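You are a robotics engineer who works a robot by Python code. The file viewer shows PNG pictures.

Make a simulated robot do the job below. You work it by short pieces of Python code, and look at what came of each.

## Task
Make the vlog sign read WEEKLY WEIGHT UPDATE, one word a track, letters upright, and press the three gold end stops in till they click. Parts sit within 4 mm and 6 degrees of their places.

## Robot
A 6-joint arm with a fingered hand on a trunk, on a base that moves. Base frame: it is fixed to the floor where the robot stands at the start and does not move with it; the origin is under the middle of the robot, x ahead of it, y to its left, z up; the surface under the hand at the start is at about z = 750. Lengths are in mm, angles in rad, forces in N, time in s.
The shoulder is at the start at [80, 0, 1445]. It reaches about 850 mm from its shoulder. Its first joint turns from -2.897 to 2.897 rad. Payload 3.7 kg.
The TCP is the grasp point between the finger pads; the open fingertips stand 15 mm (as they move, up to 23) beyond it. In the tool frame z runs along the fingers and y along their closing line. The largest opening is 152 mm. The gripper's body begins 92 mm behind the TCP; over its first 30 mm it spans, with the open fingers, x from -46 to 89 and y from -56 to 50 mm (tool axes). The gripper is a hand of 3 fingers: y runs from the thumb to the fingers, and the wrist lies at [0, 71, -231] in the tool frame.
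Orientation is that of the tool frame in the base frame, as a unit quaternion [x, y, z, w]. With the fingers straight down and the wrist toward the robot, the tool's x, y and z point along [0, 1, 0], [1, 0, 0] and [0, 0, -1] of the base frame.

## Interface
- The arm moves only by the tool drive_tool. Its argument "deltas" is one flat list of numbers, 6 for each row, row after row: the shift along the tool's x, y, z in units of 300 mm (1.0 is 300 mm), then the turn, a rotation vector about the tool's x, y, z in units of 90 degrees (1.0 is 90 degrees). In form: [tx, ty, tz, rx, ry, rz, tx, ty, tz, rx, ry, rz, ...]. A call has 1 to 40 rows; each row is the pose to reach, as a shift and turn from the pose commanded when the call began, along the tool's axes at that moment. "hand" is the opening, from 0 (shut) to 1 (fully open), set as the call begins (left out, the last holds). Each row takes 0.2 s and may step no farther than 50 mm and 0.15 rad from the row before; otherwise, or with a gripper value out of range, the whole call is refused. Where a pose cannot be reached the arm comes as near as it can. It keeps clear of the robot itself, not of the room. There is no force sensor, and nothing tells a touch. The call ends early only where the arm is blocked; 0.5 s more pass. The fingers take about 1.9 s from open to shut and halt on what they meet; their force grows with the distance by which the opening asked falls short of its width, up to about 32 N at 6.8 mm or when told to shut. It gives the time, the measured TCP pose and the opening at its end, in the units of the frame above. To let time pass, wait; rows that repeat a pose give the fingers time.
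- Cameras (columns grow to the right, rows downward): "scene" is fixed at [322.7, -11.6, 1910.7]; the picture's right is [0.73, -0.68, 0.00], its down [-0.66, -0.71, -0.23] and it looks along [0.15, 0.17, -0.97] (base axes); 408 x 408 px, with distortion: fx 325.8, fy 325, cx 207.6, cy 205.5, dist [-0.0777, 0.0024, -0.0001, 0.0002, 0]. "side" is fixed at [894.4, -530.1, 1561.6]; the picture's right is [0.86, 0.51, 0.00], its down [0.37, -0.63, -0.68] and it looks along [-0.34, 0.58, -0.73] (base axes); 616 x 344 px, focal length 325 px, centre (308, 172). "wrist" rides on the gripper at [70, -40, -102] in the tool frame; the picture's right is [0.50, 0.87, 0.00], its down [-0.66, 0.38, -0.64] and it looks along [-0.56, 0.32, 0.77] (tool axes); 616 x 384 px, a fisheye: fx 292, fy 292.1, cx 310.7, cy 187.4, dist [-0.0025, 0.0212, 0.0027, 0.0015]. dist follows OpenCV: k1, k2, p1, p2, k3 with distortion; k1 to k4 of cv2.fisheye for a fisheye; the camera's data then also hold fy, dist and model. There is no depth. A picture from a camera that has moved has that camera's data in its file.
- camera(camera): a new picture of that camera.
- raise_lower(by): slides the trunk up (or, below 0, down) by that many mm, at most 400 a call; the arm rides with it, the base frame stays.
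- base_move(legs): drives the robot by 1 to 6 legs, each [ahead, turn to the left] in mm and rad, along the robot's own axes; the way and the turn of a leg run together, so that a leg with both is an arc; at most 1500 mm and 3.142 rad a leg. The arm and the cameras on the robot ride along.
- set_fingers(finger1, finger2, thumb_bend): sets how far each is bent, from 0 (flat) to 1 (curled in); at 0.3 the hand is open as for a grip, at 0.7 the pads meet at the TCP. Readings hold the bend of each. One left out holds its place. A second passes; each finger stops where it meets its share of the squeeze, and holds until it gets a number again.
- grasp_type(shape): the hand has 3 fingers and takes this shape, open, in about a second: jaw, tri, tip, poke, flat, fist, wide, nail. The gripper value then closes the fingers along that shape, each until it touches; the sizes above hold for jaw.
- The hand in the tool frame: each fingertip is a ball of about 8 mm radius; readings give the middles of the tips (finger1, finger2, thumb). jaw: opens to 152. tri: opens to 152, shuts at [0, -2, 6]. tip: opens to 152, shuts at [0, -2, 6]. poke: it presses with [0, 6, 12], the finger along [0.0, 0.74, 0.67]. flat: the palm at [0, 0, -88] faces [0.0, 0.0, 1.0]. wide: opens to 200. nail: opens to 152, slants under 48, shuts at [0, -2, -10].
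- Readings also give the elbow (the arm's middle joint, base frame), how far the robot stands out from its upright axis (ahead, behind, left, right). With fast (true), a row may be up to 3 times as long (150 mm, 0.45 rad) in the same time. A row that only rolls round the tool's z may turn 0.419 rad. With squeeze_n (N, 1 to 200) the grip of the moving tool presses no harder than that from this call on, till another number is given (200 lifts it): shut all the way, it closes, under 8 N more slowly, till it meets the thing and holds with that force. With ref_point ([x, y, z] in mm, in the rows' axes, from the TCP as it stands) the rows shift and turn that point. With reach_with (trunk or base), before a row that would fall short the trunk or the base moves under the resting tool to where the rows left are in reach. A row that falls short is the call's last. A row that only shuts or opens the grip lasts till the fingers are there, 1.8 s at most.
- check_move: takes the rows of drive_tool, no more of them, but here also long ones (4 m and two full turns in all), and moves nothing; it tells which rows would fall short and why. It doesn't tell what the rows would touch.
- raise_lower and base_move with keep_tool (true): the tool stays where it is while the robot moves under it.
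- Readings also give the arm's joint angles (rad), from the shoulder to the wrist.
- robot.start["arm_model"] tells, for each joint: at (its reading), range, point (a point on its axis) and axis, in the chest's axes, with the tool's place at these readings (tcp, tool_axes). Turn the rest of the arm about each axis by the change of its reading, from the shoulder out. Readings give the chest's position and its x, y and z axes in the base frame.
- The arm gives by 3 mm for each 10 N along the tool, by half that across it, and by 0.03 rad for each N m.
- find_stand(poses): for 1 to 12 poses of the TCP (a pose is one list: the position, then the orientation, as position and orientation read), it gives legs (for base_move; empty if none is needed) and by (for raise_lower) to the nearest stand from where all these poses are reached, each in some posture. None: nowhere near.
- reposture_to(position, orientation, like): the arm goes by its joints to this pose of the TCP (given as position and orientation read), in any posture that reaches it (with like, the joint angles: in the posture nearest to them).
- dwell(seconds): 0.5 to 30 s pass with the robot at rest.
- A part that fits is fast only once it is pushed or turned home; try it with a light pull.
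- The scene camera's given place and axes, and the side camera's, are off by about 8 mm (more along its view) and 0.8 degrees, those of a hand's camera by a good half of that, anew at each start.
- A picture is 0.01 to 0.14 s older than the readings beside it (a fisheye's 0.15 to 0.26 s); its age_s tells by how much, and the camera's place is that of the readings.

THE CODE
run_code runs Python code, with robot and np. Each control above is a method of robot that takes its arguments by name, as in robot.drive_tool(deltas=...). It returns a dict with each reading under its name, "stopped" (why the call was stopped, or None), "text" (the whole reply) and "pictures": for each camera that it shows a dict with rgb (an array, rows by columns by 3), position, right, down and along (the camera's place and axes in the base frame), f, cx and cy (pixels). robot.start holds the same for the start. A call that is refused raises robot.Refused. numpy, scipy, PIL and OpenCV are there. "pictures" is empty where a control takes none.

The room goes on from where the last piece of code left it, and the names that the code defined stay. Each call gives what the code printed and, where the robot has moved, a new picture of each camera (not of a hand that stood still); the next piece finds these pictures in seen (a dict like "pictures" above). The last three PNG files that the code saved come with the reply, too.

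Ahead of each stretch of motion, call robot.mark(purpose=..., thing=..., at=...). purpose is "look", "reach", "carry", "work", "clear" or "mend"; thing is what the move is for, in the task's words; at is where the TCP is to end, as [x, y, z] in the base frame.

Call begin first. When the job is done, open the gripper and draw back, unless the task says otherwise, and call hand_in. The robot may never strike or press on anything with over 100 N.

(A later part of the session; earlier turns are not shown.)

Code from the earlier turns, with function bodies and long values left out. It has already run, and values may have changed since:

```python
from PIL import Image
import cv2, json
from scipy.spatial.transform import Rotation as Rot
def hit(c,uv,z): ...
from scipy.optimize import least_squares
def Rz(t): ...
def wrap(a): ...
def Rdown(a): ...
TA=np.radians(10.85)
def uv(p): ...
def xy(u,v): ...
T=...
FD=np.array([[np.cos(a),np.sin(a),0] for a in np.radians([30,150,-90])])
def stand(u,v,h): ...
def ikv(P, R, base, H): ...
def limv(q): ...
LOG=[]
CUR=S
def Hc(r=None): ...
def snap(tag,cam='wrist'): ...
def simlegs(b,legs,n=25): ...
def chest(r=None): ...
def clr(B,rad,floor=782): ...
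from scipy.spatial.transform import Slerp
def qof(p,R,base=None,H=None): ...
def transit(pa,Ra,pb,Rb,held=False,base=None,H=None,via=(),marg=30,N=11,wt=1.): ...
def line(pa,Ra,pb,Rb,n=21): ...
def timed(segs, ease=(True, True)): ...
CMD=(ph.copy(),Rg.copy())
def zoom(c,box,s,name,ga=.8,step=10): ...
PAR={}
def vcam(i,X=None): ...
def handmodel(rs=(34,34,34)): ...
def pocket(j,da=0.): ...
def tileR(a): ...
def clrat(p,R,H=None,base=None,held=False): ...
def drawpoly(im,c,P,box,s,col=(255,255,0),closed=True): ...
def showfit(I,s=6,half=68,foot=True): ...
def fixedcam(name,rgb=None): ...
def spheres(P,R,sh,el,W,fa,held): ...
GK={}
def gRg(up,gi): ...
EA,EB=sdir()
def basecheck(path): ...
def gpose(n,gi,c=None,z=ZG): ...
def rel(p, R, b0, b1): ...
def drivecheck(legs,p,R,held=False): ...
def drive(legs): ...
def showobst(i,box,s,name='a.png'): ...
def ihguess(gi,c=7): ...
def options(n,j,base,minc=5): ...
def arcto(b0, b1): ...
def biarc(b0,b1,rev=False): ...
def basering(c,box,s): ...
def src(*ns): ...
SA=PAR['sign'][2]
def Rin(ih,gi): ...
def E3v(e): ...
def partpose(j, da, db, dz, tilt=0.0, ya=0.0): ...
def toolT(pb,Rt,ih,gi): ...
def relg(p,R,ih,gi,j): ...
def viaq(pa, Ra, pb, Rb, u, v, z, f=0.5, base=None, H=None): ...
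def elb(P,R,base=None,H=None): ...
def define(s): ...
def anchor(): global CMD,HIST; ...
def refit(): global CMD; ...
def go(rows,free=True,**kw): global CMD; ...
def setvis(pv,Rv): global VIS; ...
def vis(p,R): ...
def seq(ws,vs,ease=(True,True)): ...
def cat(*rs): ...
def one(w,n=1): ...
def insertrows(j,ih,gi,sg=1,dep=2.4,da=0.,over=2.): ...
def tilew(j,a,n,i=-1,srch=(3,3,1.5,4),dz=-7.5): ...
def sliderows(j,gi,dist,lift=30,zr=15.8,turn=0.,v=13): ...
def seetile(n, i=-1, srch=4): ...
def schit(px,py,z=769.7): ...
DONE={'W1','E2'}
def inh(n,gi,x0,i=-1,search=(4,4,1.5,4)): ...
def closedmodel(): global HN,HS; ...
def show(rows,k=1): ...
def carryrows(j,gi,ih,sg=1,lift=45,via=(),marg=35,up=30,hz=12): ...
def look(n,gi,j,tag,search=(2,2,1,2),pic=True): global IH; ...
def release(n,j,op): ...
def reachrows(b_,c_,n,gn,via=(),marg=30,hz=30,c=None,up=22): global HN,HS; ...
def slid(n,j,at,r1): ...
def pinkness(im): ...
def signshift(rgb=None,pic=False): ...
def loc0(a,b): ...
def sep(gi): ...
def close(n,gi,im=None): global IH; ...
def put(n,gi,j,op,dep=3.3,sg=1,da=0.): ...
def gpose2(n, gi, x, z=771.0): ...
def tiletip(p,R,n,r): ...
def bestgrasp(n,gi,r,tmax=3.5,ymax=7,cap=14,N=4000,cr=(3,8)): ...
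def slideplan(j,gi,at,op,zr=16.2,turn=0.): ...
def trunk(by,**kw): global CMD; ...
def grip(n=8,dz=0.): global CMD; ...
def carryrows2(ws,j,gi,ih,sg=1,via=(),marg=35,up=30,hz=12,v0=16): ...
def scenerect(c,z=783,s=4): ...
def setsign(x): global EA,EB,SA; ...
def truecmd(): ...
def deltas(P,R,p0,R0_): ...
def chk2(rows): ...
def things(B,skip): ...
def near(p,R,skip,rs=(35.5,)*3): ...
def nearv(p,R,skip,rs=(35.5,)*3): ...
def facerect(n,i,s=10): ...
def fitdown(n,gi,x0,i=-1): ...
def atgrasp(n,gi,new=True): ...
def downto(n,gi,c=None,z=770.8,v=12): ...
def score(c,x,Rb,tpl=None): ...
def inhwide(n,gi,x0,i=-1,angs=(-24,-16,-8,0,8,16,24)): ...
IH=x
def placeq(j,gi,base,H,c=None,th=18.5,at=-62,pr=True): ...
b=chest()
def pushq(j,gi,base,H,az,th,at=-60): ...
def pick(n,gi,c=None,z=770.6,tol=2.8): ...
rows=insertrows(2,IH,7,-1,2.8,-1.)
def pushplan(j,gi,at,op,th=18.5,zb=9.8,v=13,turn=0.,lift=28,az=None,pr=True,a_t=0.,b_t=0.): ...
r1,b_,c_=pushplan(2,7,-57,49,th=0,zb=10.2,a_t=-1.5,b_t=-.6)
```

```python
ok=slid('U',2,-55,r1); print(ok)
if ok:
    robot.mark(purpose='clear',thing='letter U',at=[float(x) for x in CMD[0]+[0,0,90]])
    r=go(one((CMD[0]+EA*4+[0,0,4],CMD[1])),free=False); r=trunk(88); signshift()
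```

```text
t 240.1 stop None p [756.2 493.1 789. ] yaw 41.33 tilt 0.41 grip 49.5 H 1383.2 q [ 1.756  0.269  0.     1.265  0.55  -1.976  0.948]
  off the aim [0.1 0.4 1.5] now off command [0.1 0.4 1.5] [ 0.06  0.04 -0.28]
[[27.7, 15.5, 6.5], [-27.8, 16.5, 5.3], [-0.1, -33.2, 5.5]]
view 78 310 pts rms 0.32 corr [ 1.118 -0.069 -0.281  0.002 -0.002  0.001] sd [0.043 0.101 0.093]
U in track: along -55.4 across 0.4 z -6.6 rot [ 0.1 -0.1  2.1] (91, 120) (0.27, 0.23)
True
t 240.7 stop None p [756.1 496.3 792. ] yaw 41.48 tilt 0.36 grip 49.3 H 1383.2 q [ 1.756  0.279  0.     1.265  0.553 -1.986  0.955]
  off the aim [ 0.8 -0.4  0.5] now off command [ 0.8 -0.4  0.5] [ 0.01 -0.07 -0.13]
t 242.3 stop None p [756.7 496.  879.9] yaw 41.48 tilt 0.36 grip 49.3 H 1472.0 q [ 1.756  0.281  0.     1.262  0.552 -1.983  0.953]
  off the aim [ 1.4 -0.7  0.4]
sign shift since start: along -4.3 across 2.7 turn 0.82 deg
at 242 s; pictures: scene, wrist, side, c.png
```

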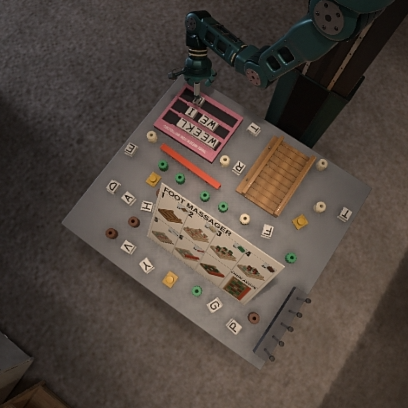

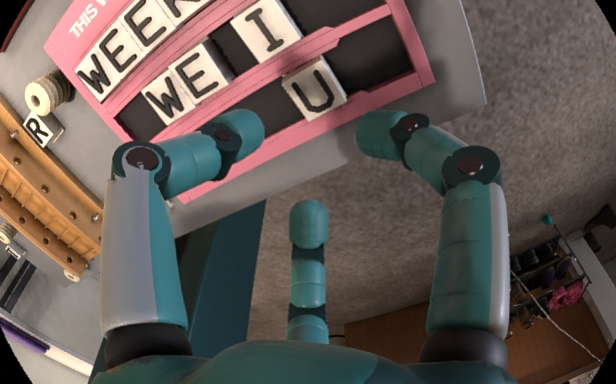

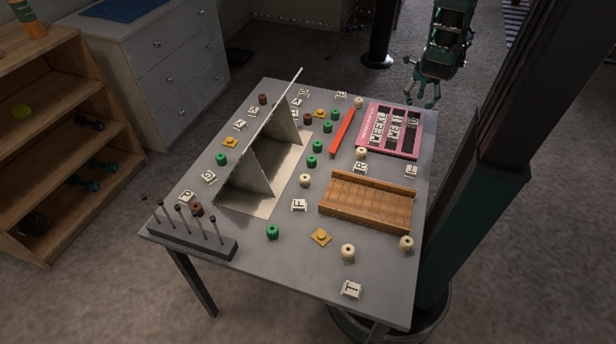

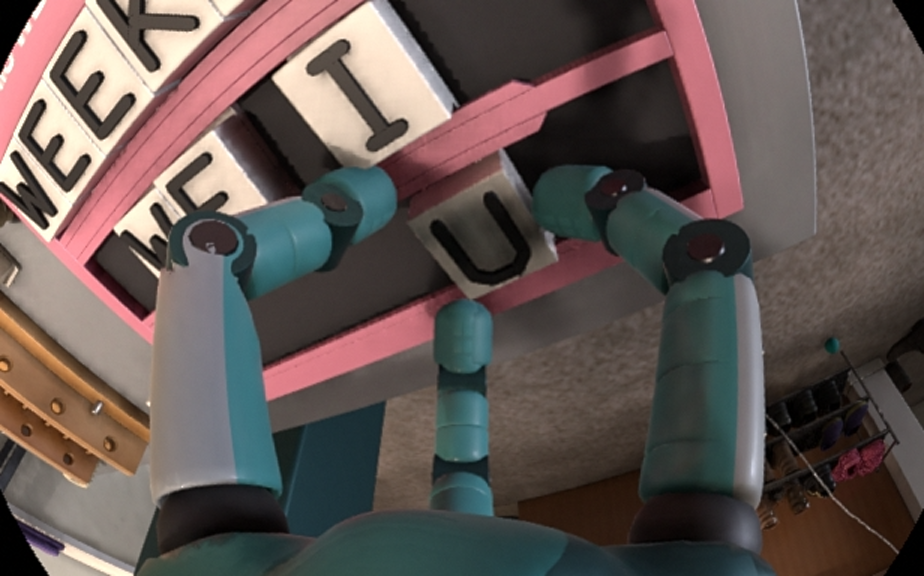

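```python
print({n:(uv(t[:2]).round(0).tolist(),round(t[2])) for n,t in T.items() if n not in DONE})
def marg(P,R,base,H,arm=12):
    P=np.atleast_2d(P); n=len(P); R=np.array([R]*n) if R.ndim==2 else R
    q,ok,sh,el,W,fa=ikv(P,R,base,np.full(n,H*1.))
    if not ok.all(): return -1,q
    e=(el-np.r_[base[:2],0])@Rz(base[2])
    if ((e[:,0]<0)&(np.abs(e[:,1])<200)).any(): return -2,q
    B,rad=spheres(P,R,sh,el,W,fa,False)
    if clr(B[:,-13:],rad[-13:],0).min()<arm: return -3,q
    return min(limv(q).min(),q[:,3].min()-.38),q
def pickm(n,gi,base,H):
    p,R=gpose(n,gi,z=771); m,q=marg([p,p+[0,0,35]],R,base,H); return m,q[0,6]
def placem(j,gi,base,H,last=False):
    m,k=GK[gi]; ih=ihguess(gi,(20 if k%2 else 15)); ih[2]=18; lv,q=marg(*toolT(*partpose(j,0,0,-3,0),ih,gi),base,H)
    if lv<0: return lv,0,''
    tl={sg:min(marg(*toolT(*partpose(j,0,0,dz,7*sg),ih,gi),base,H)[0] for dz in(0,25)) for sg in(1,-1)}; sg=max(tl,key=lambda s:min(tl[s],.2)+s*.001)
    tips=FD*33+[0,0,6]; Rl=gRg(np.degrees(SA),gi); S=tileR(SA); f=((tips@Rl.T)@EA).argmax(); o={}
    for nm,d in (('back',Rl@FD[f]),('side',-Rl@FD[m] if k%2 and not last else None),('flat',np.zeros(3) if k==0 else None)):
        if d is None: continue
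        R=Rot.from_rotvec(np.cross([0,0,1.],d)*np.radians(18.5)).as_matrix()@Rl; o[nm]=marg(np.array([pocket(j)+S@[a,0,z]-R@tips[f] for a,z in((27,10),(-14 if last else -35,10),(-10 if last else -32,25))]),R,base,H)[0]
    return min(lv,tl[sg],max(o.values())),q[0,6],'%+d '%sg+'/'.join(k for k,v in o.items() if v>.03)
HL=[1260,1280,1300,1320,1340,1360,1380,1400,1420,1440,1460,1474]
def hr(ms): 
    h=[H for H,m in zip(HL,ms) if m[0]>.04]; return None if not h else (h[0],h[-1],ms[HL.index(h[len(h)//2])])
def opts2(n,j,base,minc=3,last=False,pickonly=False,placeonly=False):
    print(n,'->',j)
    for gi in range(12):
        k=GK[gi][1]
        if k==2: continue
        c=nearv(*gpose(n,gi,z=771),n,(35.5 if k%2==0 else 33.3,)*3)
        if c<minc: continue
        a=(0,0,(0,0)) if placeonly else hr([pickm(n,gi,base,H) for H in HL])
        if a is None: continue
        b=(0,0,(0,0,'')) if pickonly else hr([placem(j,gi,base,H,last) for H in HL])
        if b: print('    g%d k%d c%.0f pick %d-%d %.1f place %d-%d %.1f %s'%(gi,k,c,a[0],a[1],a[2][1],b[0],b[1],b[2][1],b[2][2]))
for v in (470,490):
    bb=stand(747,v,180); print('=====',v,basecheck(bb[None]))
    opts2('P',2,bb,placeonly=True)
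    for n in ('D','A','T2','T1'): opts2(n,2,bb)
    opts2('E1',2,bb,last=True)
```

```text
{'A': ([219.0, 721.0], 97), 'D': ([221.0, 796.0], 193), 'H': ([233.0, 646.0], 122), 'E1': ([376.0, 833.0], 196), 'T1': ([712.0, 496.0], 277), 'T2': ([625.0, 38.0], 191), 'G': ([92.0, 247.0], 350), 'P': ([71.0, 153.0], 92), 'Y': ([65.0, 518.0], 86), 'S1': ([330.0, 691.0], 12), 'S2': ([74.0, 423.0], 7), 'S3': ([506.0, 159.0], 347), 'R': ([548.0, 457.0], 0), 'F': ([407.0, 240.0], 0), 'V': ([78.0, 612.0], 0)}
===== 470 (68.0, 29.0)
P -> 2
    g0 k3 c29 pick 0-0 0.0 place 1360-1474 -1.4 +1 back/side
    g2 k1 c8 pick 0-0 0.0 place 1260-1474 -2.4 +1 back/side
    g4 k3 c29 pick 0-0 0.0 place 1260-1474 2.2 +1 back/side
    g6 k1 c8 pick 0-0 0.0 place 1400-1474 1.3 +1 back/side
    g7 k0 c9 pick 0-0 0.0 place 1440-1474 0.7 -1 flat
    g8 k3 c29 pick 0-0 0.0 place 1460-1474 0.3 -1 side
    g10 k1 c8 pick 0-0 0.0 place 1460-1474 -0.4 +1 side
    g11 k0 c9 pick 0-0 0.0 place 1420-1474 -0.8 +1 flat
D -> 2
    g4 k3 c11 pick 1260-1360 -2.6 place 1260-1474 2.2 +1 back/side
    g6 k1 c14 pick 1260-1320 2.2 place 1400-1474 1.3 +1 back/side
    g7 k0 c31 pick 1260-1280 1.6 place 1440-1474 0.7 -1 flat
A -> 2
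    g0 k3 c7 pick 1260-1260 1.0 place 1360-1474 -1.4 +1 back/side
    g7 k0 c11 pick 1400-1400 -2.0 place 1440-1474 0.7 -1 flat
    g10 k1 c4 pick 1260-1360 1.9 place 1460-1474 -0.4 +1 side
    g11 k0 c11 pick 1260-1320 1.5 place 1420-1474 -0.8 +1 flat
T2 -> 2
    g0 k3 c24 pick 1280-1400 1.3 place 1360-1474 -1.4 +1 back/side
    g6 k1 c47 pick 1260-1420 -1.5 place 1400-1474 1.3 +1 back/side
    g7 k0 c24 pick 1260-1460 -1.9 place 1440-1474 0.7 -1 flat
    g8 k3 c24 pick 1260-1474 -2.5 place 1460-1474 0.3 -1 side
    g10 k1 c47 pick 1260-1460 2.3 place 1460-1474 -0.4 +1 side
    g11 k0 c24 pick 1260-1440 1.7 place 1420-1474 -0.8 +1 flat
T1 -> 2
    g0 k3 c3 pick 1360-1474 0.8 place 1360-1474 -1.4 +1 back/side
    g4 k3 c3 pick 1474-1474 0.1 place 1260-1474 2.2 +1 back/side
    g6 k1 c14 pick 1460-1474 -0.4 place 1400-1474 1.3 +1 back/side
    g7 k0 c13 pick 1440-1474 -0.5 place 1440-1474 0.7 -1 flat
    g8 k3 c3 pick 1400-1474 -0.7 place 1460-1474 0.3 -1 side
    g11 k0 c13 pick 1400-1474 0.5 place 1420-1474 -0.8 +1 flat
E1 -> 2
    g2 k1 c34 pick 1260-1400 -1.8 place 1260-1474 -2.4 +1 back
    g6 k1 c34 pick 1260-1420 1.9 place 1400-1440 1.3 +1 back
    g7 k0 c19 pick 1260-1360 1.5 place 1440-1474 0.7 -1 flat
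===== 490 (48.0, 29.0)
P -> 2
    g0 k3 c29 pick 0-0 0.0 place 1380-1474 -1.4 +1 back/side
    g2 k1 c8 pick 0-0 0.0 place 1260-1474 -2.4 +1 back/side
    g4 k3 c29 pick 0-0 0.0 place 1260-1474 2.2 +1 back/side
    g6 k1 c8 pick 0-0 0.0 place 1420-1474 1.2 +1 back/side
    g7 k0 c9 pick 0-0 0.0 place 1440-1474 0.8 -1 flat
    g8 k3 c29 pick 0-0 0.0 place 1474-1474 0.3 +1 side
    g10 k1 c8 pick 0-0 0.0 place 1474-1474 -0.4 +1 side
    g11 k0 c9 pick 0-0 0.0 place 1420-1474 -0.9 +1 flat
D -> 2
    g2 k1 c14 pick 1260-1260 -1.5 place 1260-1474 -2.4 +1 back/side
    g4 k3 c11 pick 1260-1360 -2.5 place 1260-1474 2.2 +1 back/side
    g6 k1 c14 pick 1260-1340 2.3 place 1420-1474 1.2 +1 back/side
    g7 k0 c31 pick 1260-1300 1.7 place 1440-1474 0.8 -1 flat
A -> 2
    g0 k3 c7 pick 1260-1280 1.0 place 1380-1474 -1.4 +1 back/side
    g7 k0 c11 pick 1260-1400 -2.2 place 1440-1474 0.8 -1 flat
    g8 k3 c7 pick 1340-1420 -2.9 place 1474-1474 0.3 +1 side
    g10 k1 c4 pick 1260-1380 2.0 place 1474-1474 -0.4 +1 side
    g11 k0 c11 pick 1260-1340 1.5 place 1420-1474 -0.9 +1 flat
T2 -> 2
    g0 k3 c24 pick 1280-1380 1.3 place 1380-1474 -1.4 +1 back/side
    g6 k1 c47 pick 1260-1400 -1.5 place 1420-1474 1.2 +1 back/side
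    g7 k0 c24 pick 1260-1440 -1.9 place 1440-1474 0.8 -1 flat
    g8 k3 c24 pick 1260-1460 -2.5 place 1474-1474 0.3 +1 side
    g10 k1 c47 pick 1260-1440 2.3 place 1474-1474 -0.4 +1 side
    g11 k0 c24 pick 1260-1420 1.8 place 1420-1474 -0.9 +1 flat
T1 -> 2
    g0 k3 c3 pick 1400-1474 0.6 place 1380-1474 -1.4 +1 back/side
    g2 k1 c14 pick 1474-1474 0.2 place 1260-1474 -2.4 +1 back/side
    g4 k3 c3 pick 1474-1474 -0.1 place 1260-1474 2.2 +1 back/side
    g6 k1 c14 pick 1440-1474 -0.5 place 1420-1474 1.2 +1 back/side
    g7 k0 c13 pick 1420-1474 -0.5 place 1440-1474 0.8 -1 flat
    g8 k3 c3 pick 1380-1474 -0.7 place 1474-1474 0.3 +1 side
    g11 k0 c13 pick 1420-1474 0.5 place 1420-1474 -0.9 +1 flat
E1 -> 2
    g0 k3 c27 pick 1340-1340 -0.9 place 1380-1474 -1.4 +1 back
    g2 k1 c34 pick 1260-1420 -1.8 place 1260-1474 -2.4 +1 back
    g6 k1 c34 pick 1260-1420 2.0 place 1420-1474 1.2 +1 back
    g7 k0 c19 pick 1260-1380 1.5 place 1440-1474 0.8 -1 flat
at 242 s; pictures: none, as the robot has not moved
```

```python
for u,v,h in [(330,-305,0),(270,-305,0),(200,-305,0),(120,-305,0),(40,-305,0),(330,-260,20),(300,-230,30)]:
    bb=stand(u,v,h); print('==',u,v,h,basecheck(bb[None])); opts2('P',2,bb,pickonly=True,minc=7)
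```

```text
== 330 -305 0 (154.5, 180.0)
P -> 2
== 270 -305 0 (119.6, 180.0)
P -> 2
    g10 k1 c8 pick 1260-1280 1.5 place 0-0 0.0 
== 200 -305 0 (87.6, 180.0)
P -> 2
    g4 k3 c29 pick 1260-1320 -1.3 place 0-0 0.0 
    g8 k3 c29 pick 1260-1420 2.5 place 0-0 0.0 
    g10 k1 c8 pick 1260-1320 1.4 place 0-0 0.0 
    g11 k0 c9 pick 1280-1280 1.0 place 0-0 0.0 
== 120 -305 0 (65.6, 180.0)
P -> 2
    g3 k0 c9 pick 1300-1320 -1.0 place 0-0 0.0 
    g6 k1 c8 pick 1260-1420 -2.5 place 0-0 0.0 
    g7 k0 c9 pick 1420-1440 2.9 place 0-0 0.0 
    g8 k3 c29 pick 1260-1440 2.3 place 0-0 0.0 
    g10 k1 c8 pick 1260-1340 1.4 place 0-0 0.0 
== 40 -305 0 (61.0, 181.0)
P -> 2
    g3 k0 c9 pick 1300-1360 -1.1 place 0-0 0.0 
    g4 k3 c29 pick 1260-1400 -1.6 place 0-0 0.0 
    g6 k1 c8 pick 1260-1440 -2.7 place 0-0 0.0 
    g7 k0 c9 pick 1260-1460 2.7 place 0-0 0.0 
    g8 k3 c29 pick 1260-1440 2.1 place 0-0 0.0 
    g10 k1 c8 pick 1300-1340 1.2 place 0-0 0.0 
== 330 -260 20 (120.4, 161.9)
P -> 2
    g4 k3 c29 pick 1260-1280 -1.1 place 0-0 0.0 
    g7 k0 c9 pick 1260-1380 -2.7 place 0-0 0.0 
    g8 k3 c29 pick 1260-1400 2.9 place 0-0 0.0 
    g10 k1 c8 pick 1260-1340 1.7 place 0-0 0.0 
    g11 k0 c9 pick 1260-1300 1.3 place 0-0 0.0 
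== 300 -230 30 (78.0, 150.0)
P -> 2
    g4 k3 c29 pick 1320-1360 -1.1 place 0-0 0.0 
    g6 k1 c8 pick 1280-1440 -2.0 place 0-0 0.0 
    g7 k0 c9 pick 1260-1460 -2.6 place 0-0 0.0 
    g8 k3 c29 pick 1280-1460 2.9 place 0-0 0.0 
    g10 k1 c8 pick 1300-1400 1.6 place 0-0 0.0 
    g11 k0 c9 pick 1300-1380 1.2 place 0-0 0.0
at 242 s; pictures: none, as the robot has not moved
```

```python
HL=[1220,1240]+HL
def line_(n,gi,bb,j=2,last=False,pick_=True):
    a=hr([pickm(n,gi,bb,H) for H in HL]) if pick_ else None; ms=[placem(j,gi,bb,H,last) for H in HL]; b_=hr(ms)
    return '%s g%d %s>%s(%.2f)'%(n,gi,'%d-%d'%a[:2] if a else '-','%d-%d'%b_[:2] if b_ else '-',max(m[0] for m in ms))
for u,v,h in [(747,430,180),(747,450,180),(747,470,180),(747,485,180),(770,470,180),(770,450,170),(775,470,190)]:
    bb=stand(u,v,h); print(u,v,h,basecheck(bb[None]),' | '.join([line_('P',8,bb,pick_=False),line_('D',6,bb),line_('A',11,bb),line_('T2',11,bb),line_('T2',0,bb),line_('E1',2,bb,last=True)]))
```

```text
747 430 180 (100.0, 29.0) P g8 ->-(0.01) | D g6 1220-1280>1380-1440(0.21) | A g11 1220-1280>1420-1440(0.16) | T2 g11 1220-1474>1420-1440(0.16) | T2 g0 1320-1440>1340-1460(0.30) | E1 g2 1220-1380>1240-1474(0.43)
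747 450 180 (88.0, 29.0) P g8 ->1460-1460(0.07) | D g6 1220-1300>1400-1460(0.19) | A g11 1220-1300>1420-1474(0.22) | T2 g11 1220-1460>1420-1474(0.22) | T2 g0 1300-1420>1340-1474(0.32) | E1 g2 1220-1380>1240-1474(0.42)
747 470 180 (68.0, 29.0) P g8 ->1460-1474(0.11) | D g6 1220-1320>1400-1474(0.21) | A g11 1220-1320>1420-1474(0.25) | T2 g11 1220-1440>1420-1474(0.25) | T2 g0 1280-1400>1360-1474(0.33) | E1 g2 1220-1400>1240-1474(0.42)
747 485 180 (53.0, 29.0) P g8 ->1474-1474(0.09) | D g6 1220-1340>1420-1474(0.23) | A g11 1220-1340>1420-1474(0.24) | T2 g11 1220-1420>1420-1474(0.24) | T2 g0 1280-1380>1360-1474(0.31) | E1 g2 1220-1420>1260-1474(0.42)
770 470 180 (68.8, 52.0) P g8 ->1460-1474(0.12) | D g6 1220-1300>1380-1474(0.28) | A g11 1220-1300>1440-1474(0.22) | T2 g11 1220-1440>1440-1474(0.22) | T2 g0 1300-1400>1380-1474(0.26) | E1 g2 1220-1380>1260-1474(0.50)
770 450 170 (88.7, 29.8) P g8 ->1460-1474(0.13) | D g6 1220-1280>1380-1474(0.26) | A g11 1220-1280>1440-1474(0.22) | T2 g11 1220-1440>1440-1474(0.22) | T2 g0 1300-1400>1380-1474(0.25) | E1 g2 1220-1380>1260-1474(0.51)
775 470 190 (69.2, 34.8) P g8 ->1460-1460(0.07) | D g6 1220-1280>1360-1474(0.29) | A g11 1220-1260>1440-1474(0.17) | T2 g11 1220-1440>1440-1474(0.17) | T2 g0 1300-1400>1380-1474(0.26) | E1 g2 1220-1360>1240-1474(0.52)
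at 242 s; pictures: none, as the robot has not moved
```

```python
tag={c['tag']:i for i,c in enumerate(LOG)}
def floorpt(t,q): 
    c=vcam(tag[t]); return uv(np.atleast_2d(hit(c,q,0.))[:,:2]).round(0).tolist()
print('poles',floorpt('W2hov',[(358,228),(380,228),(352,291),(545,267),(585,211),(60,235)]))
print('white thing',floorpt('W2hov',[(200,295),(300,298),(420,297),(560,280)]))
print('dark board',floorpt('Uhov',[(75,245),(30,240)]),floorpt('Uin',[(330,298),(420,285),(480,250)]))
b0=chest(); bR=stand(200,-305,0); r_=(uv(b0[:2])[1]+305)/2
def solve2(b0,b1,f,x0):
    def e(x): z=simlegs(b0,f(x),1)[-1]; return np.r_[z[:2]-b1[:2],wrap(z[2]-b1[2])*300]
    return f(least_squares(e,x0,x_scale=np.abs(x0)*.3+.1).x)
legs=solve2(b0,bR,lambda x:[[x[0],x[1]],[x[2],0]],np.array([-1082,-3.13,-549])); print(np.round(legs,3))
pa=simlegs(b0,legs,20); print(basecheck(pa),uv(pa[:,:2]).max(0),uv(pa[:,:2]).min(0))
# top view of the floor from the overhead camera
c=fixedcam('scene',robot.camera(camera='scene')['pictures']['scene']['rgb']); im=zoom(c,(0,0,408,408),2.5,None,.6,50)
for b_2 in pa[::4]: drawpoly(im,c,[np.r_[b_2[:2]+268*np.array([np.cos(a),np.sin(a)]),0] for a in np.arange(36)*np.pi/18],np.array([0,0,408,408]),2.5)
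Image.fromarray(im).save('a.png')
```

```text
poles [[-551.0, 512.0], [-550.0, 390.0], [-1397.0, 418.0], [-1229.0, -1426.0], [-412.0, -1175.0], [-876.0, 2749.0]]
white thing [[-1649.0, 1697.0], [-1553.0, 820.0], [-1592.0, -219.0], [-1633.0, -2048.0]]
dark board [[1150.0, -1519.0], [864.0, -2081.0]] [[2254.0, 80.0], [2352.0, 678.0], [2137.0, 1088.0]]
[[-1079.017    -3.134]
 [ -546.625     0.   ]]
(53.5, 30.2) [1090.882  383.508] [ 200. -305.]
at 242 s; pictures: a.png
```

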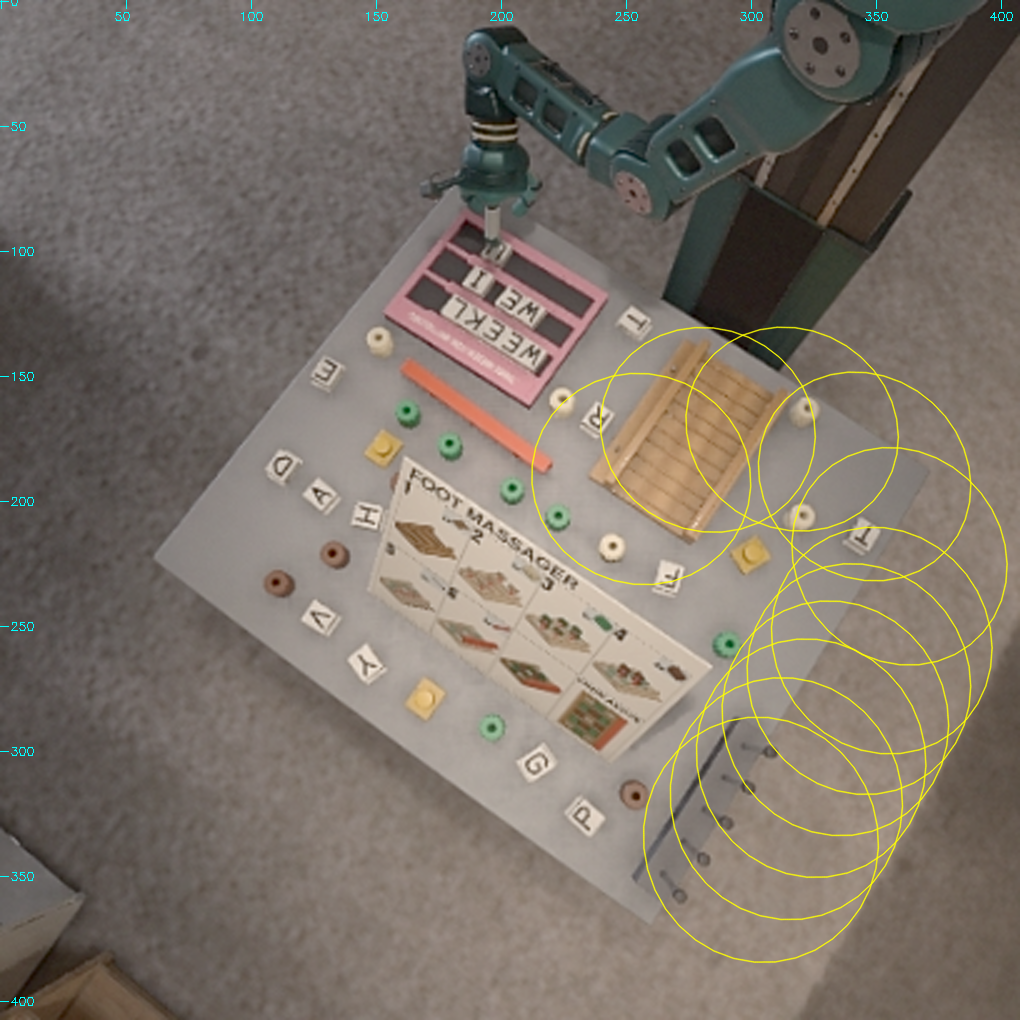

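```python
HS,HN=handmodel((34,34,34))
pP,RP=gpose('P',8,z=771); print(near(pP,RP,'P',(33.3,)*3),'yaw',np.degrees(np.arctan2(RP[1,1],RP[0,1]))-10.85)
for dz in (0,20,40,70,100,130,170): print(dz,clrat(pP+[0,0,dz],RP,H=1412+min(dz,60),base=bR))
best=[]
for ya in range(-90,91,15):
    pt=np.r_[xy(384,45),945.]; Rt_=Rdown(np.radians(ya)+TA); q=qof(pt,Rt_,bR,1472); print(ya,q.round(2),clrat(pt,Rt_,1472,bR)[0])
```

```text
yaw -38.85
0 ('hand 29 arm 66', array([-1.933,  0.568,  0.   ,  0.569,  0.613, -0.601,  2.194]))
20 ('hand 31 arm 83', array([-1.933,  0.568,  0.   ,  0.569,  0.613, -0.601,  2.194]))
40 ('hand 36 arm 101', array([-1.933,  0.568,  0.   ,  0.569,  0.613, -0.601,  2.194]))
70 ('hand 37 arm 128', array([-1.933,  0.53 ,  0.   ,  0.686,  0.554, -0.667,  2.267]))
100 ('hand 36 arm 156', array([-1.933,  0.467,  0.   ,  0.924,  0.461, -0.819,  2.392]))
130 ('hand 46 arm 171', array([-1.933,  0.437,  0.   ,  1.093,  0.413, -0.945,  2.468]))
170 ('hand 66 arm 195', array([-1.933,  0.423,  0.   ,  1.268,  0.375, -1.094,  2.541]))
-90 [-1.21  0.01  0.    1.87  0.24 -1.22  2.78] hand 71 arm 216
-75 [-1.16  0.03  0.    1.84  0.43 -1.31  2.48] hand 77 arm 221
-60 [-1.12  0.07  0.    1.79  0.57 -1.44  2.22] hand 75 arm 223
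-45 [-1.1   0.12  0.    1.73  0.66 -1.59  1.98] hand 76 arm 223
-30 [-1.09  0.17  0.    1.66  0.71 -1.74  1.77] hand 76 arm 220
-15 [-1.09  0.23  0.    1.58  0.72 -1.89  1.56] hand 61 arm 215
0 [-1.11  0.28  0.    1.51  0.7  -2.03  1.35] hand 51 arm 207
15 [-1.13  0.33  0.    1.43  0.63 -2.16  1.12] hand 53 arm 198
30 [-1.17  0.37  0.    1.37  0.52 -2.26  0.87] hand 64 arm 187
45 [-1.2   0.4   0.    1.32  0.37 -2.34  0.59] hand 77 arm 175
60 [-1.24  0.42  0.    1.29  0.19 -2.39  0.29] hand 75 arm 163
75 [-1.29  0.42  0.    1.28 -0.02 -2.4  -0.03] hand 76 arm 151
90 [-1.33  0.41  0.    1.3  -0.23 -2.38 -0.35] hand 76 arm 142
at 242 s; pictures: none, as the robot has not moved
```

```python
TRV=(np.r_[xy(384,40),940.],Rdown(np.radians(-62)+TA)); tv=rel(*TRV,bR,b0)
P,RR=transit(*CMD,*tv,via=[viaq(*CMD,*tv,450,385,900)],marg=45); rowsT=timed([(P,RR,45)]); show(rowsT,3); chk2(rowsT)
drivecheck(legs,*tv)
P2,R2=transit(*TRV,pP+[0,0,100],RP,base=bR,H=1472,via=[(np.r_[xy(180,50),975.],Rdown(np.radians(-48)+TA))],marg=38); print(np.c_[uv(P2[::10,:2]),P2[::10,2]].round(0))
```

```text
transit: clearance [ 83.  66.  61.  56.  61.  64.  72.  85. 107. 123. 143.] min 55 max tilt 9 z [880. 859. 867. 884. 910. 940.] q6 0.95>2.24 lim 0.03
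code84:6: RuntimeWarning: invalid value encountered in arccos
  e,q=elb(*rows); print(np.c_[uv(rows[0][:,:2]),rows[0][:,2],e[:,:2],np.degrees(np.arccos(-rows[1][:,2,2])),limv(q)*100,q[:,6]*100].round(0).astype(int)[::k])
code84:6: RuntimeWarning: invalid value encountered in cast
  e,q=elb(*rows); print(np.c_[uv(rows[0][:,:2]),rows[0][:,2],e[:,:2],np.degrees(np.arccos(-rows[1][:,2,2])),limv(q)*100,q[:,6]*100].round(0).astype(int)[::k])
[[                 674                  721                  876                   61                 -116                    1                    3
                    95]
 [                 609                  622                  860                   82                  -23                    4                    3
                    99]
 [                 551                  504                  864                   55                   42                    6                    5
                   117]
 [                 512                  378                  878                   15                   24                    9                   18
                   153]
 [                 513                  248                  899                   23                  -20                    7                   40
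                   187]
 [                 540                  121                  923                   76                   -4                    3                   56
                   215]
 [                 563                   40                  940                  103                   48 -9223372036854775808                   59
                   224]]
19 rows: every row is in reach
end [ 200. -305.] -359.99999999999983 legs/column (53.5, 30.2) arm clearance 81
transit: clearance [81. 54. 40. 39. 38. 38. 38. 40. 45. 44. 36.] min 36 max tilt 2 z [940. 960. 966. 947. 912. 871.] q6 2.24>2.39 lim 0.47
[[384.  40. 940.]
 [357.  48. 949.]
 [331.  56. 957.]
 [304.  65. 964.]
 [277.  74. 967.]
 [250.  85. 965.]
 [224.  96. 959.]
 [198. 107. 950.]
 [173. 119. 937.]
 [147. 130. 922.]
 [122. 140. 906.]
 [ 96. 147. 889.]
 [ 70. 147. 871.]]
at 242 s; pictures: scene, wrist, side
```

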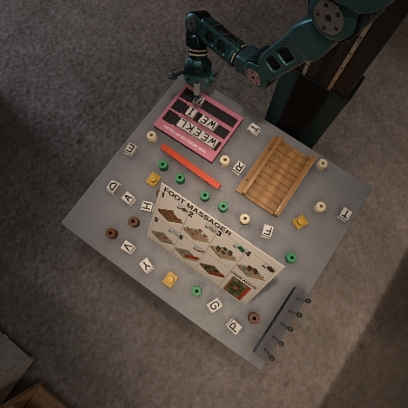

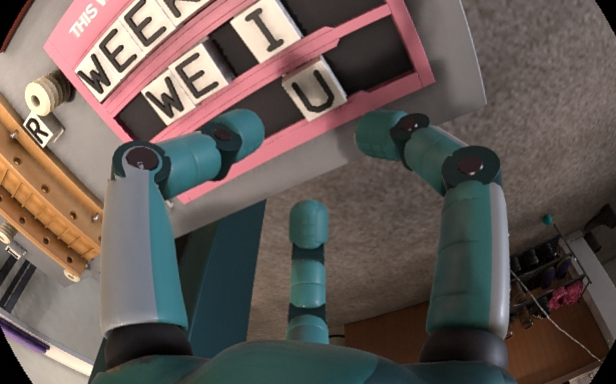

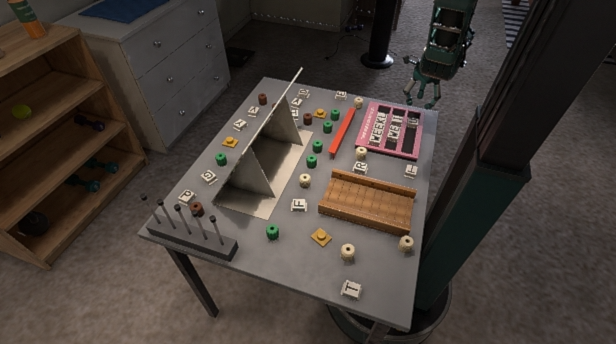

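```python
np.seterr(invalid='ignore')
robot.mark(purpose='reach',thing='letter P',at=[float(x) for x in pP])
r=go(rowsT,hand=52.5/152)
if not r['stopped']:
    b0=chest(); legs=solve2(b0,bR,lambda x:[[x[0],x[1]],[x[2],0]],np.array([-1082,-3.13,-549])); legs[0][1]=max(legs[0][1],-3.14); r=drive(legs); print(r['text'][-200:]); anchor()
```

```text
t 246.6 stop None p [ 768.5 -208.3  941.7] yaw 128.43 tilt 0.11 grip 53.3 H 1472.0 q [-1.124  0.061  0.     1.791  0.55  -1.421  2.243]
  off the aim [ 0.7 -2.2  1.7] now off command [ 0.5 -2.   1.5] [ 0.12  0.03 -0.01]
t 257.3 stop None p [ 585.8 -210.7  939.7] yaw 307.20 tilt 0.26 grip 53.3 H 1471.2 q [-1.122  0.058  0.     1.794  0.552 -1.419  2.241]
base at [ 191.778 -272.505] -1.660831224966894
579.4, 0.161]
stands out: [276.0, 268.0, 443.0, 304.0]
chest position: [462.4, -582.7, 1471.2]
chest axes: [[0.9872, 0.1597, -0.001], [-0.1597, 0.9872, -0.0001], [0.001, 0.0002, 1.0]]
cut short: leg 1
at 257 s; pictures: scene, wrist, side
```

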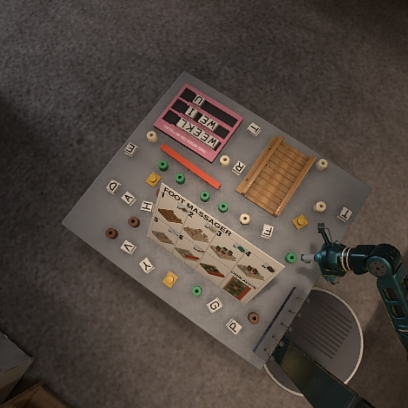

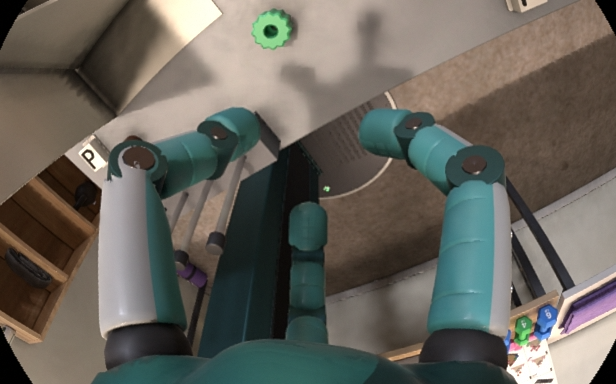

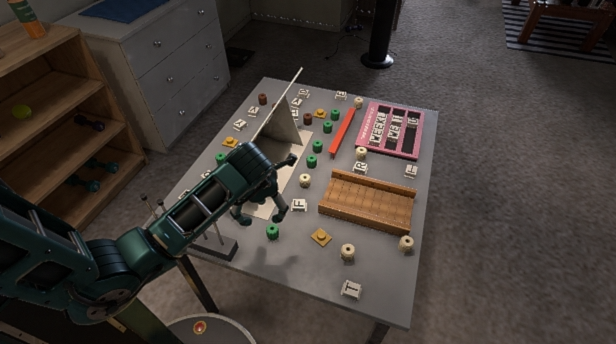

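```python
print(CUR['text'][:0]); c=snap('R1'); showobst(len(LOG)-1,(0,0,616,384),2); signshift()
b=chest(); opts2('P',2,b,pickonly=True,minc=20)
A_=(pP+[0,0,42+50],RP)
P,RR=transit(*CMD,*A_,via=[(np.r_[xy(180,50),975.],Rdown(np.radians(-48)+TA))],marg=40); rows=timed([(P,RR,40)]); show(rows,2); chk2(rows)
for dz in (0,42,70,92): print(dz,clrat(pP+[0,0,dz],RP,H=Hc()-50+max(0,dz-42)))
```

```text
sign shift since start: along -4.2 across 2.6 turn 0.78 deg
P -> 2
    g8 k3 c29 pick 1260-1440 2.5 place 0-0 0.0 
transit: clearance [62. 43. 40. 41. 40. 41. 40. 43. 48. 47. 36.] min 36 max tilt 2 z [940. 962. 967. 948. 910. 863.] q6 2.25>2.43 lim 0.46
[[369  66 944  99  43   0  58 227]
 [302  63 966  86  29   0  56 240]
 [229  92 963  79  48   2  49 251]
 [162 124 935  63  82   2  47 253]
 [103 152 891  37 128   0  53 247]
 [ 70 147 863  22 138   0  57 243]]
11 rows: every row is in reach
0 ('hand 29 arm 66', array([-1.969,  0.419,  0.   ,  0.805,  0.544, -0.669,  2.283]))
42 ('hand 37 arm 100', array([-1.969,  0.351,  0.   ,  1.089,  0.438, -0.86 ,  2.429]))
70 ('hand 37 arm 128', array([-1.969,  0.351,  0.   ,  1.089,  0.438, -0.86 ,  2.429]))
92 ('hand 36 arm 149', array([-1.969,  0.351,  0.   ,  1.089,  0.438, -0.86 ,  2.429]))
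at 257 s; pictures: scene, wrist, side, a.png
```

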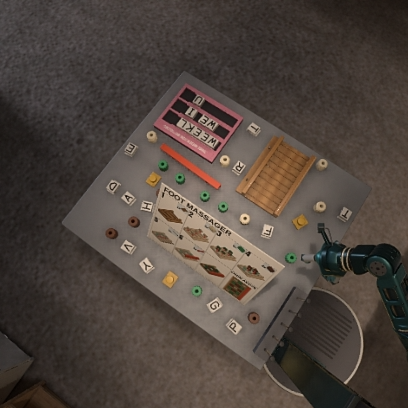

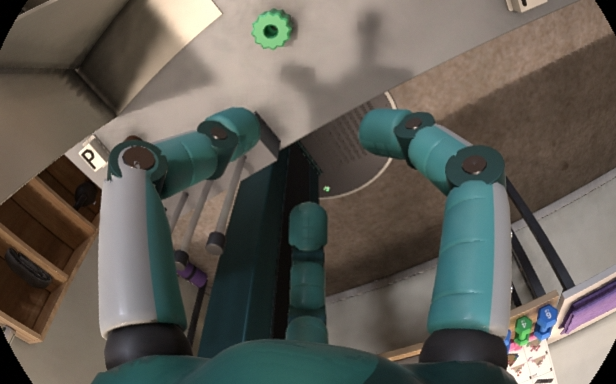

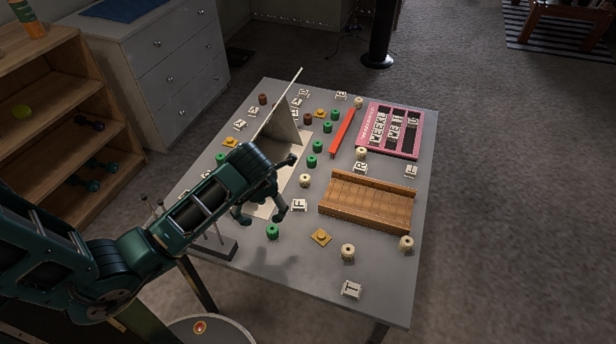

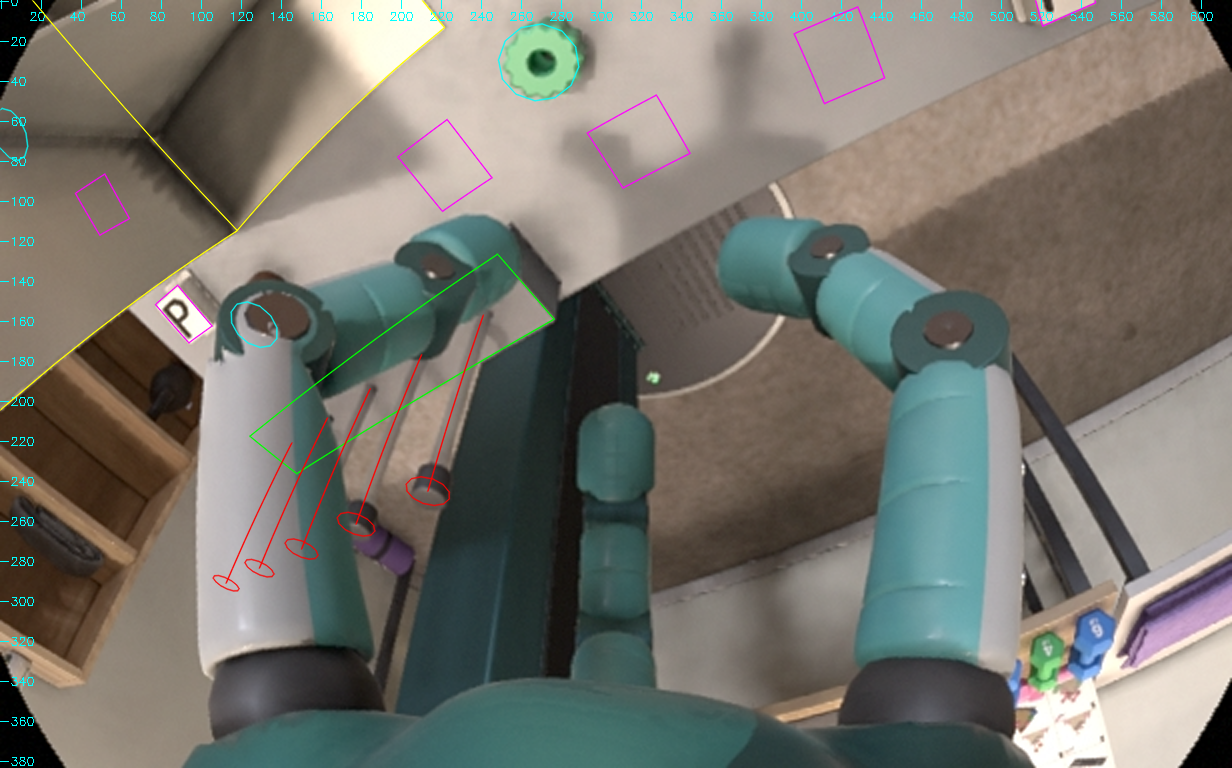

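```python
r=go(rows); r=trunk(-50); c=snap('Phov'); x,I=seetile('P'); i=len(LOG)-1
Image.fromarray(np.hstack([cv2.resize(showfit(I,5,52),(520,520)),facerect('P',i)])).save('b.png'); showobst(i,(0,0,616,384),2)
print(near(*gpose('P',8,z=770.8),'P',(34.5,)*3),r['fingertips'])
```

```text
t 259.9 stop None p [ 264.4 -195.8  863.5] yaw 332.10 tilt 0.00 grip 53.3 H 1471.7 q [-1.967  0.342  0.     1.107  0.436 -0.867  2.428]
  off the aim [ 0.2 -2.3  0.5] now off command [ 0.1 -0.7  0.2] [ 0.02 -0.03 -0.06]
t 261.1 stop None p [ 266.1 -195.   814.6] yaw 332.10 tilt 0.11 grip 53.3 H 1421.7 q [-1.967  0.339  0.     1.112  0.438 -0.871  2.428]
  off the aim [1.8 0.1 1.3]
P at [ 264.921 -189.487  751.742] up 94.0 moved [ 0.921 -1.987] [22  1 19 22] rms 0.20
   all edges [ 264.743 -189.855  750.98 ] up 93.9 (97, 0) (0.18, 0)
P at [ 264.786 -190.092  750.787] up 94.2 moved [ 0.042 -0.237] [22 13 20 22] rms 0.22
   letter box -11.5 11.0 -16.3 14.9 centroid -2.52 3.23
 [[30.7, 17.2, 6.3], [-30.0, 16.7, 6.2], [0.4, -35.8, 6.2]]
at 261 s; pictures: scene, wrist, side, b.png, a.png
```

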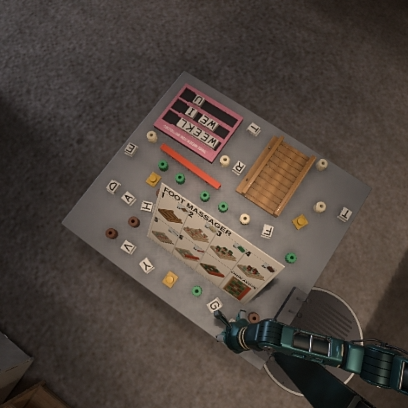

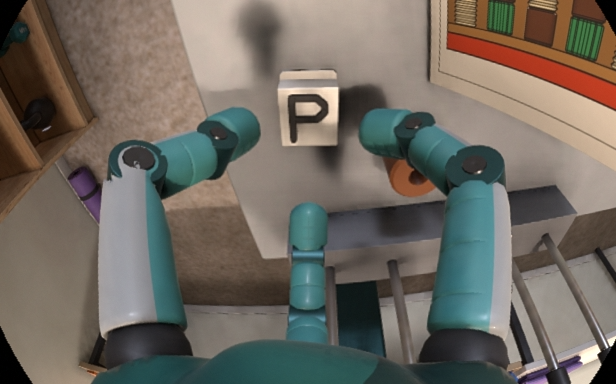

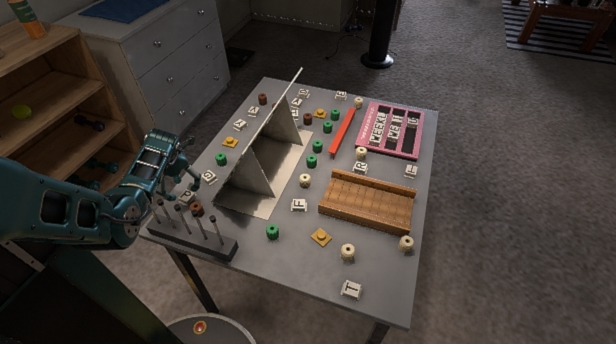

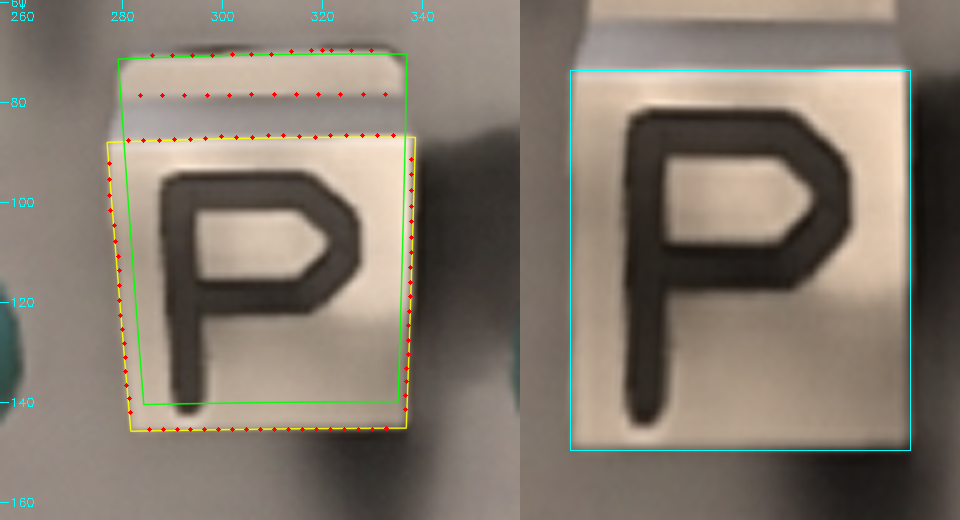

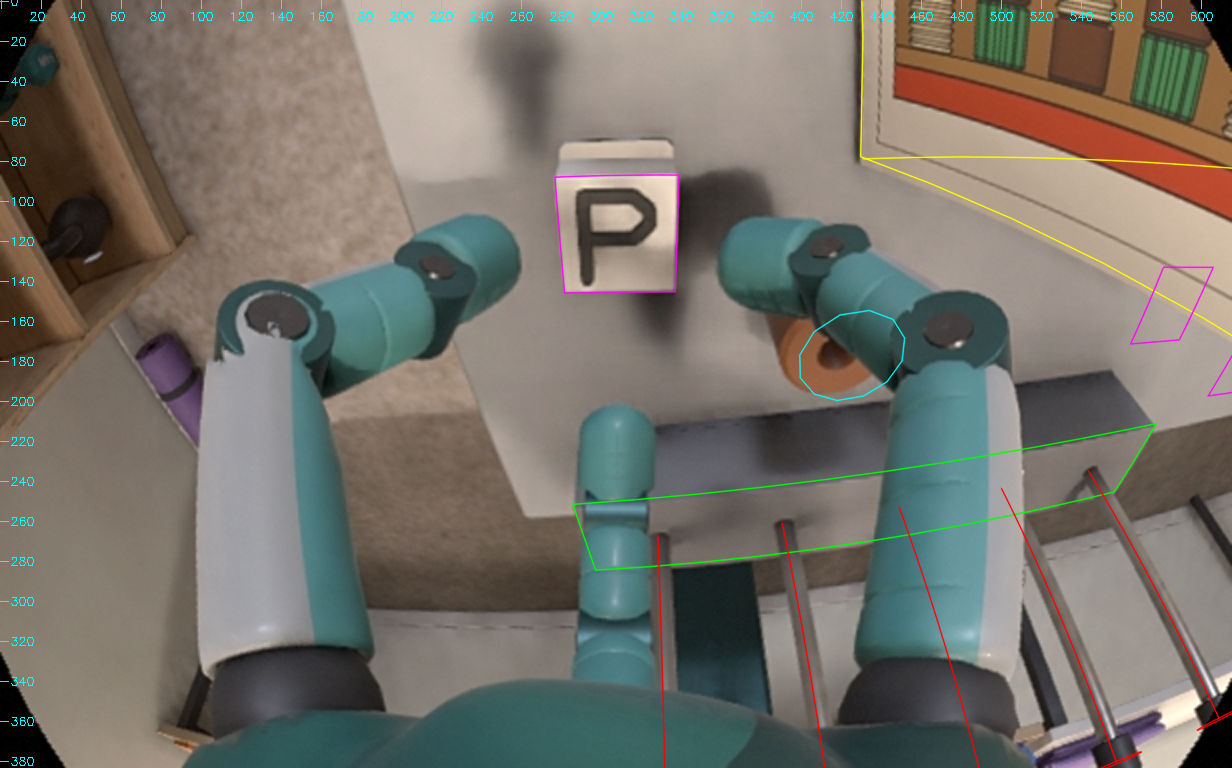

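```python
if pick('P',8):
    closedmodel(); robot.mark(purpose='carry',thing='letter P',at=[float(x) for x in pocket(2)+[0,0,15]])
    r=trunk(49); A_=(CMD[0]+[0,0,25],CMD[1]); TRV2=(np.r_[xy(390,45),935.],Rdown(np.radians(-50)+TA))
    P,RR=transit(*A_,*TRV2,held=True,via=[(np.r_[xy(200,70),975.],Rdown(np.radians(-45)+TA))],marg=40); rows=timed([(*line(*CMD,*A_),25),(P,RR,40)]); show(rows,2); chk2(rows)
    snap('Plift'); IH,I=inh('P',8,IH)
```

```text
t 262.3 stop None p [ 263.9 -195.4  771. ] yaw 333.85 tilt 0.26 grip 53.3 H 1421.7 q [-1.963  0.415  0.     0.808  0.569 -0.689  2.234]
  off the aim [-0.9  0.2  0.9] now off command [-0.4  0.2  0.5] [-0.18 -0.01 -0.02]
in hand frame [ 6.073 -3.358 22.924] [ 0. -0. -0.] expected [ 5.665 -2.026 20.037] (97, 0) (0.17, 0) 114
t 263.6 stop None p [ 264.2 -196.3  771.2] yaw 333.85 tilt 0.11 grip 35.0 H 1421.7 q [-1.965  0.414  0.     0.812  0.567 -0.689  2.236]
  off the aim [-0.1 -0.7  0.7] now off command [-0.1 -0.7  0.7] [-0.03 -0.05 -0.02]
tips [[25.4, 15.1, 6.1], [-17.8, 10.5, 4.9], [-0.1, -27.2, 5.5]] [0.58, 0.64, 0.61]
  waiting [[25.4, 15.1, 6.1], [-11.6, 7.3, 6.6], [-0.1, -27.2, 5.5]] sep 49.4
  waiting [[24.6, 15.6, 5.9], [-4.3, 2.4, 5.4], [0.7, -25.1, 5.8]] sep 47.2
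held: [18.961 -8.994 20.03 ] [-0.5  0.2 -1.4] (80, 106) (0.23, 0.3)
t 266.0 stop None p [ 263.6 -195.6  819.6] yaw 333.85 tilt 0.26 grip 27.7 H 1468.5 q [-1.965  0.414  0.     0.815  0.565 -0.693  2.238]
  off the aim [-0.7 -0.   0.1]
transit: clearance [41. 41. 40. 46. 40. 40. 40. 40. 41. 51. 77.] min 40 max tilt 1 z [845. 897. 945. 970. 962. 935.] q6 2.34>1.98 lim 0.42
[[ 70 145 833  19 148   0  70 230]
 [104 138 879  42 118   0  61 239]
 [157 121 928  63  87   0  57 243]
 [217  96 964  78  63   0  58 240]
 [288  77 970  90  53   0  46 227]
 [356  57 949 100  45   0  43 208]
 [390  45 935 106  45   0  42 198]]
13 rows: every row is in reach
held: [19.258 -9.761 18.789] [ 0.3 -2.4 -1.1] (51, 103) (0.15, 0.36)
at 266 s; pictures: scene, wrist, side, b.png
```

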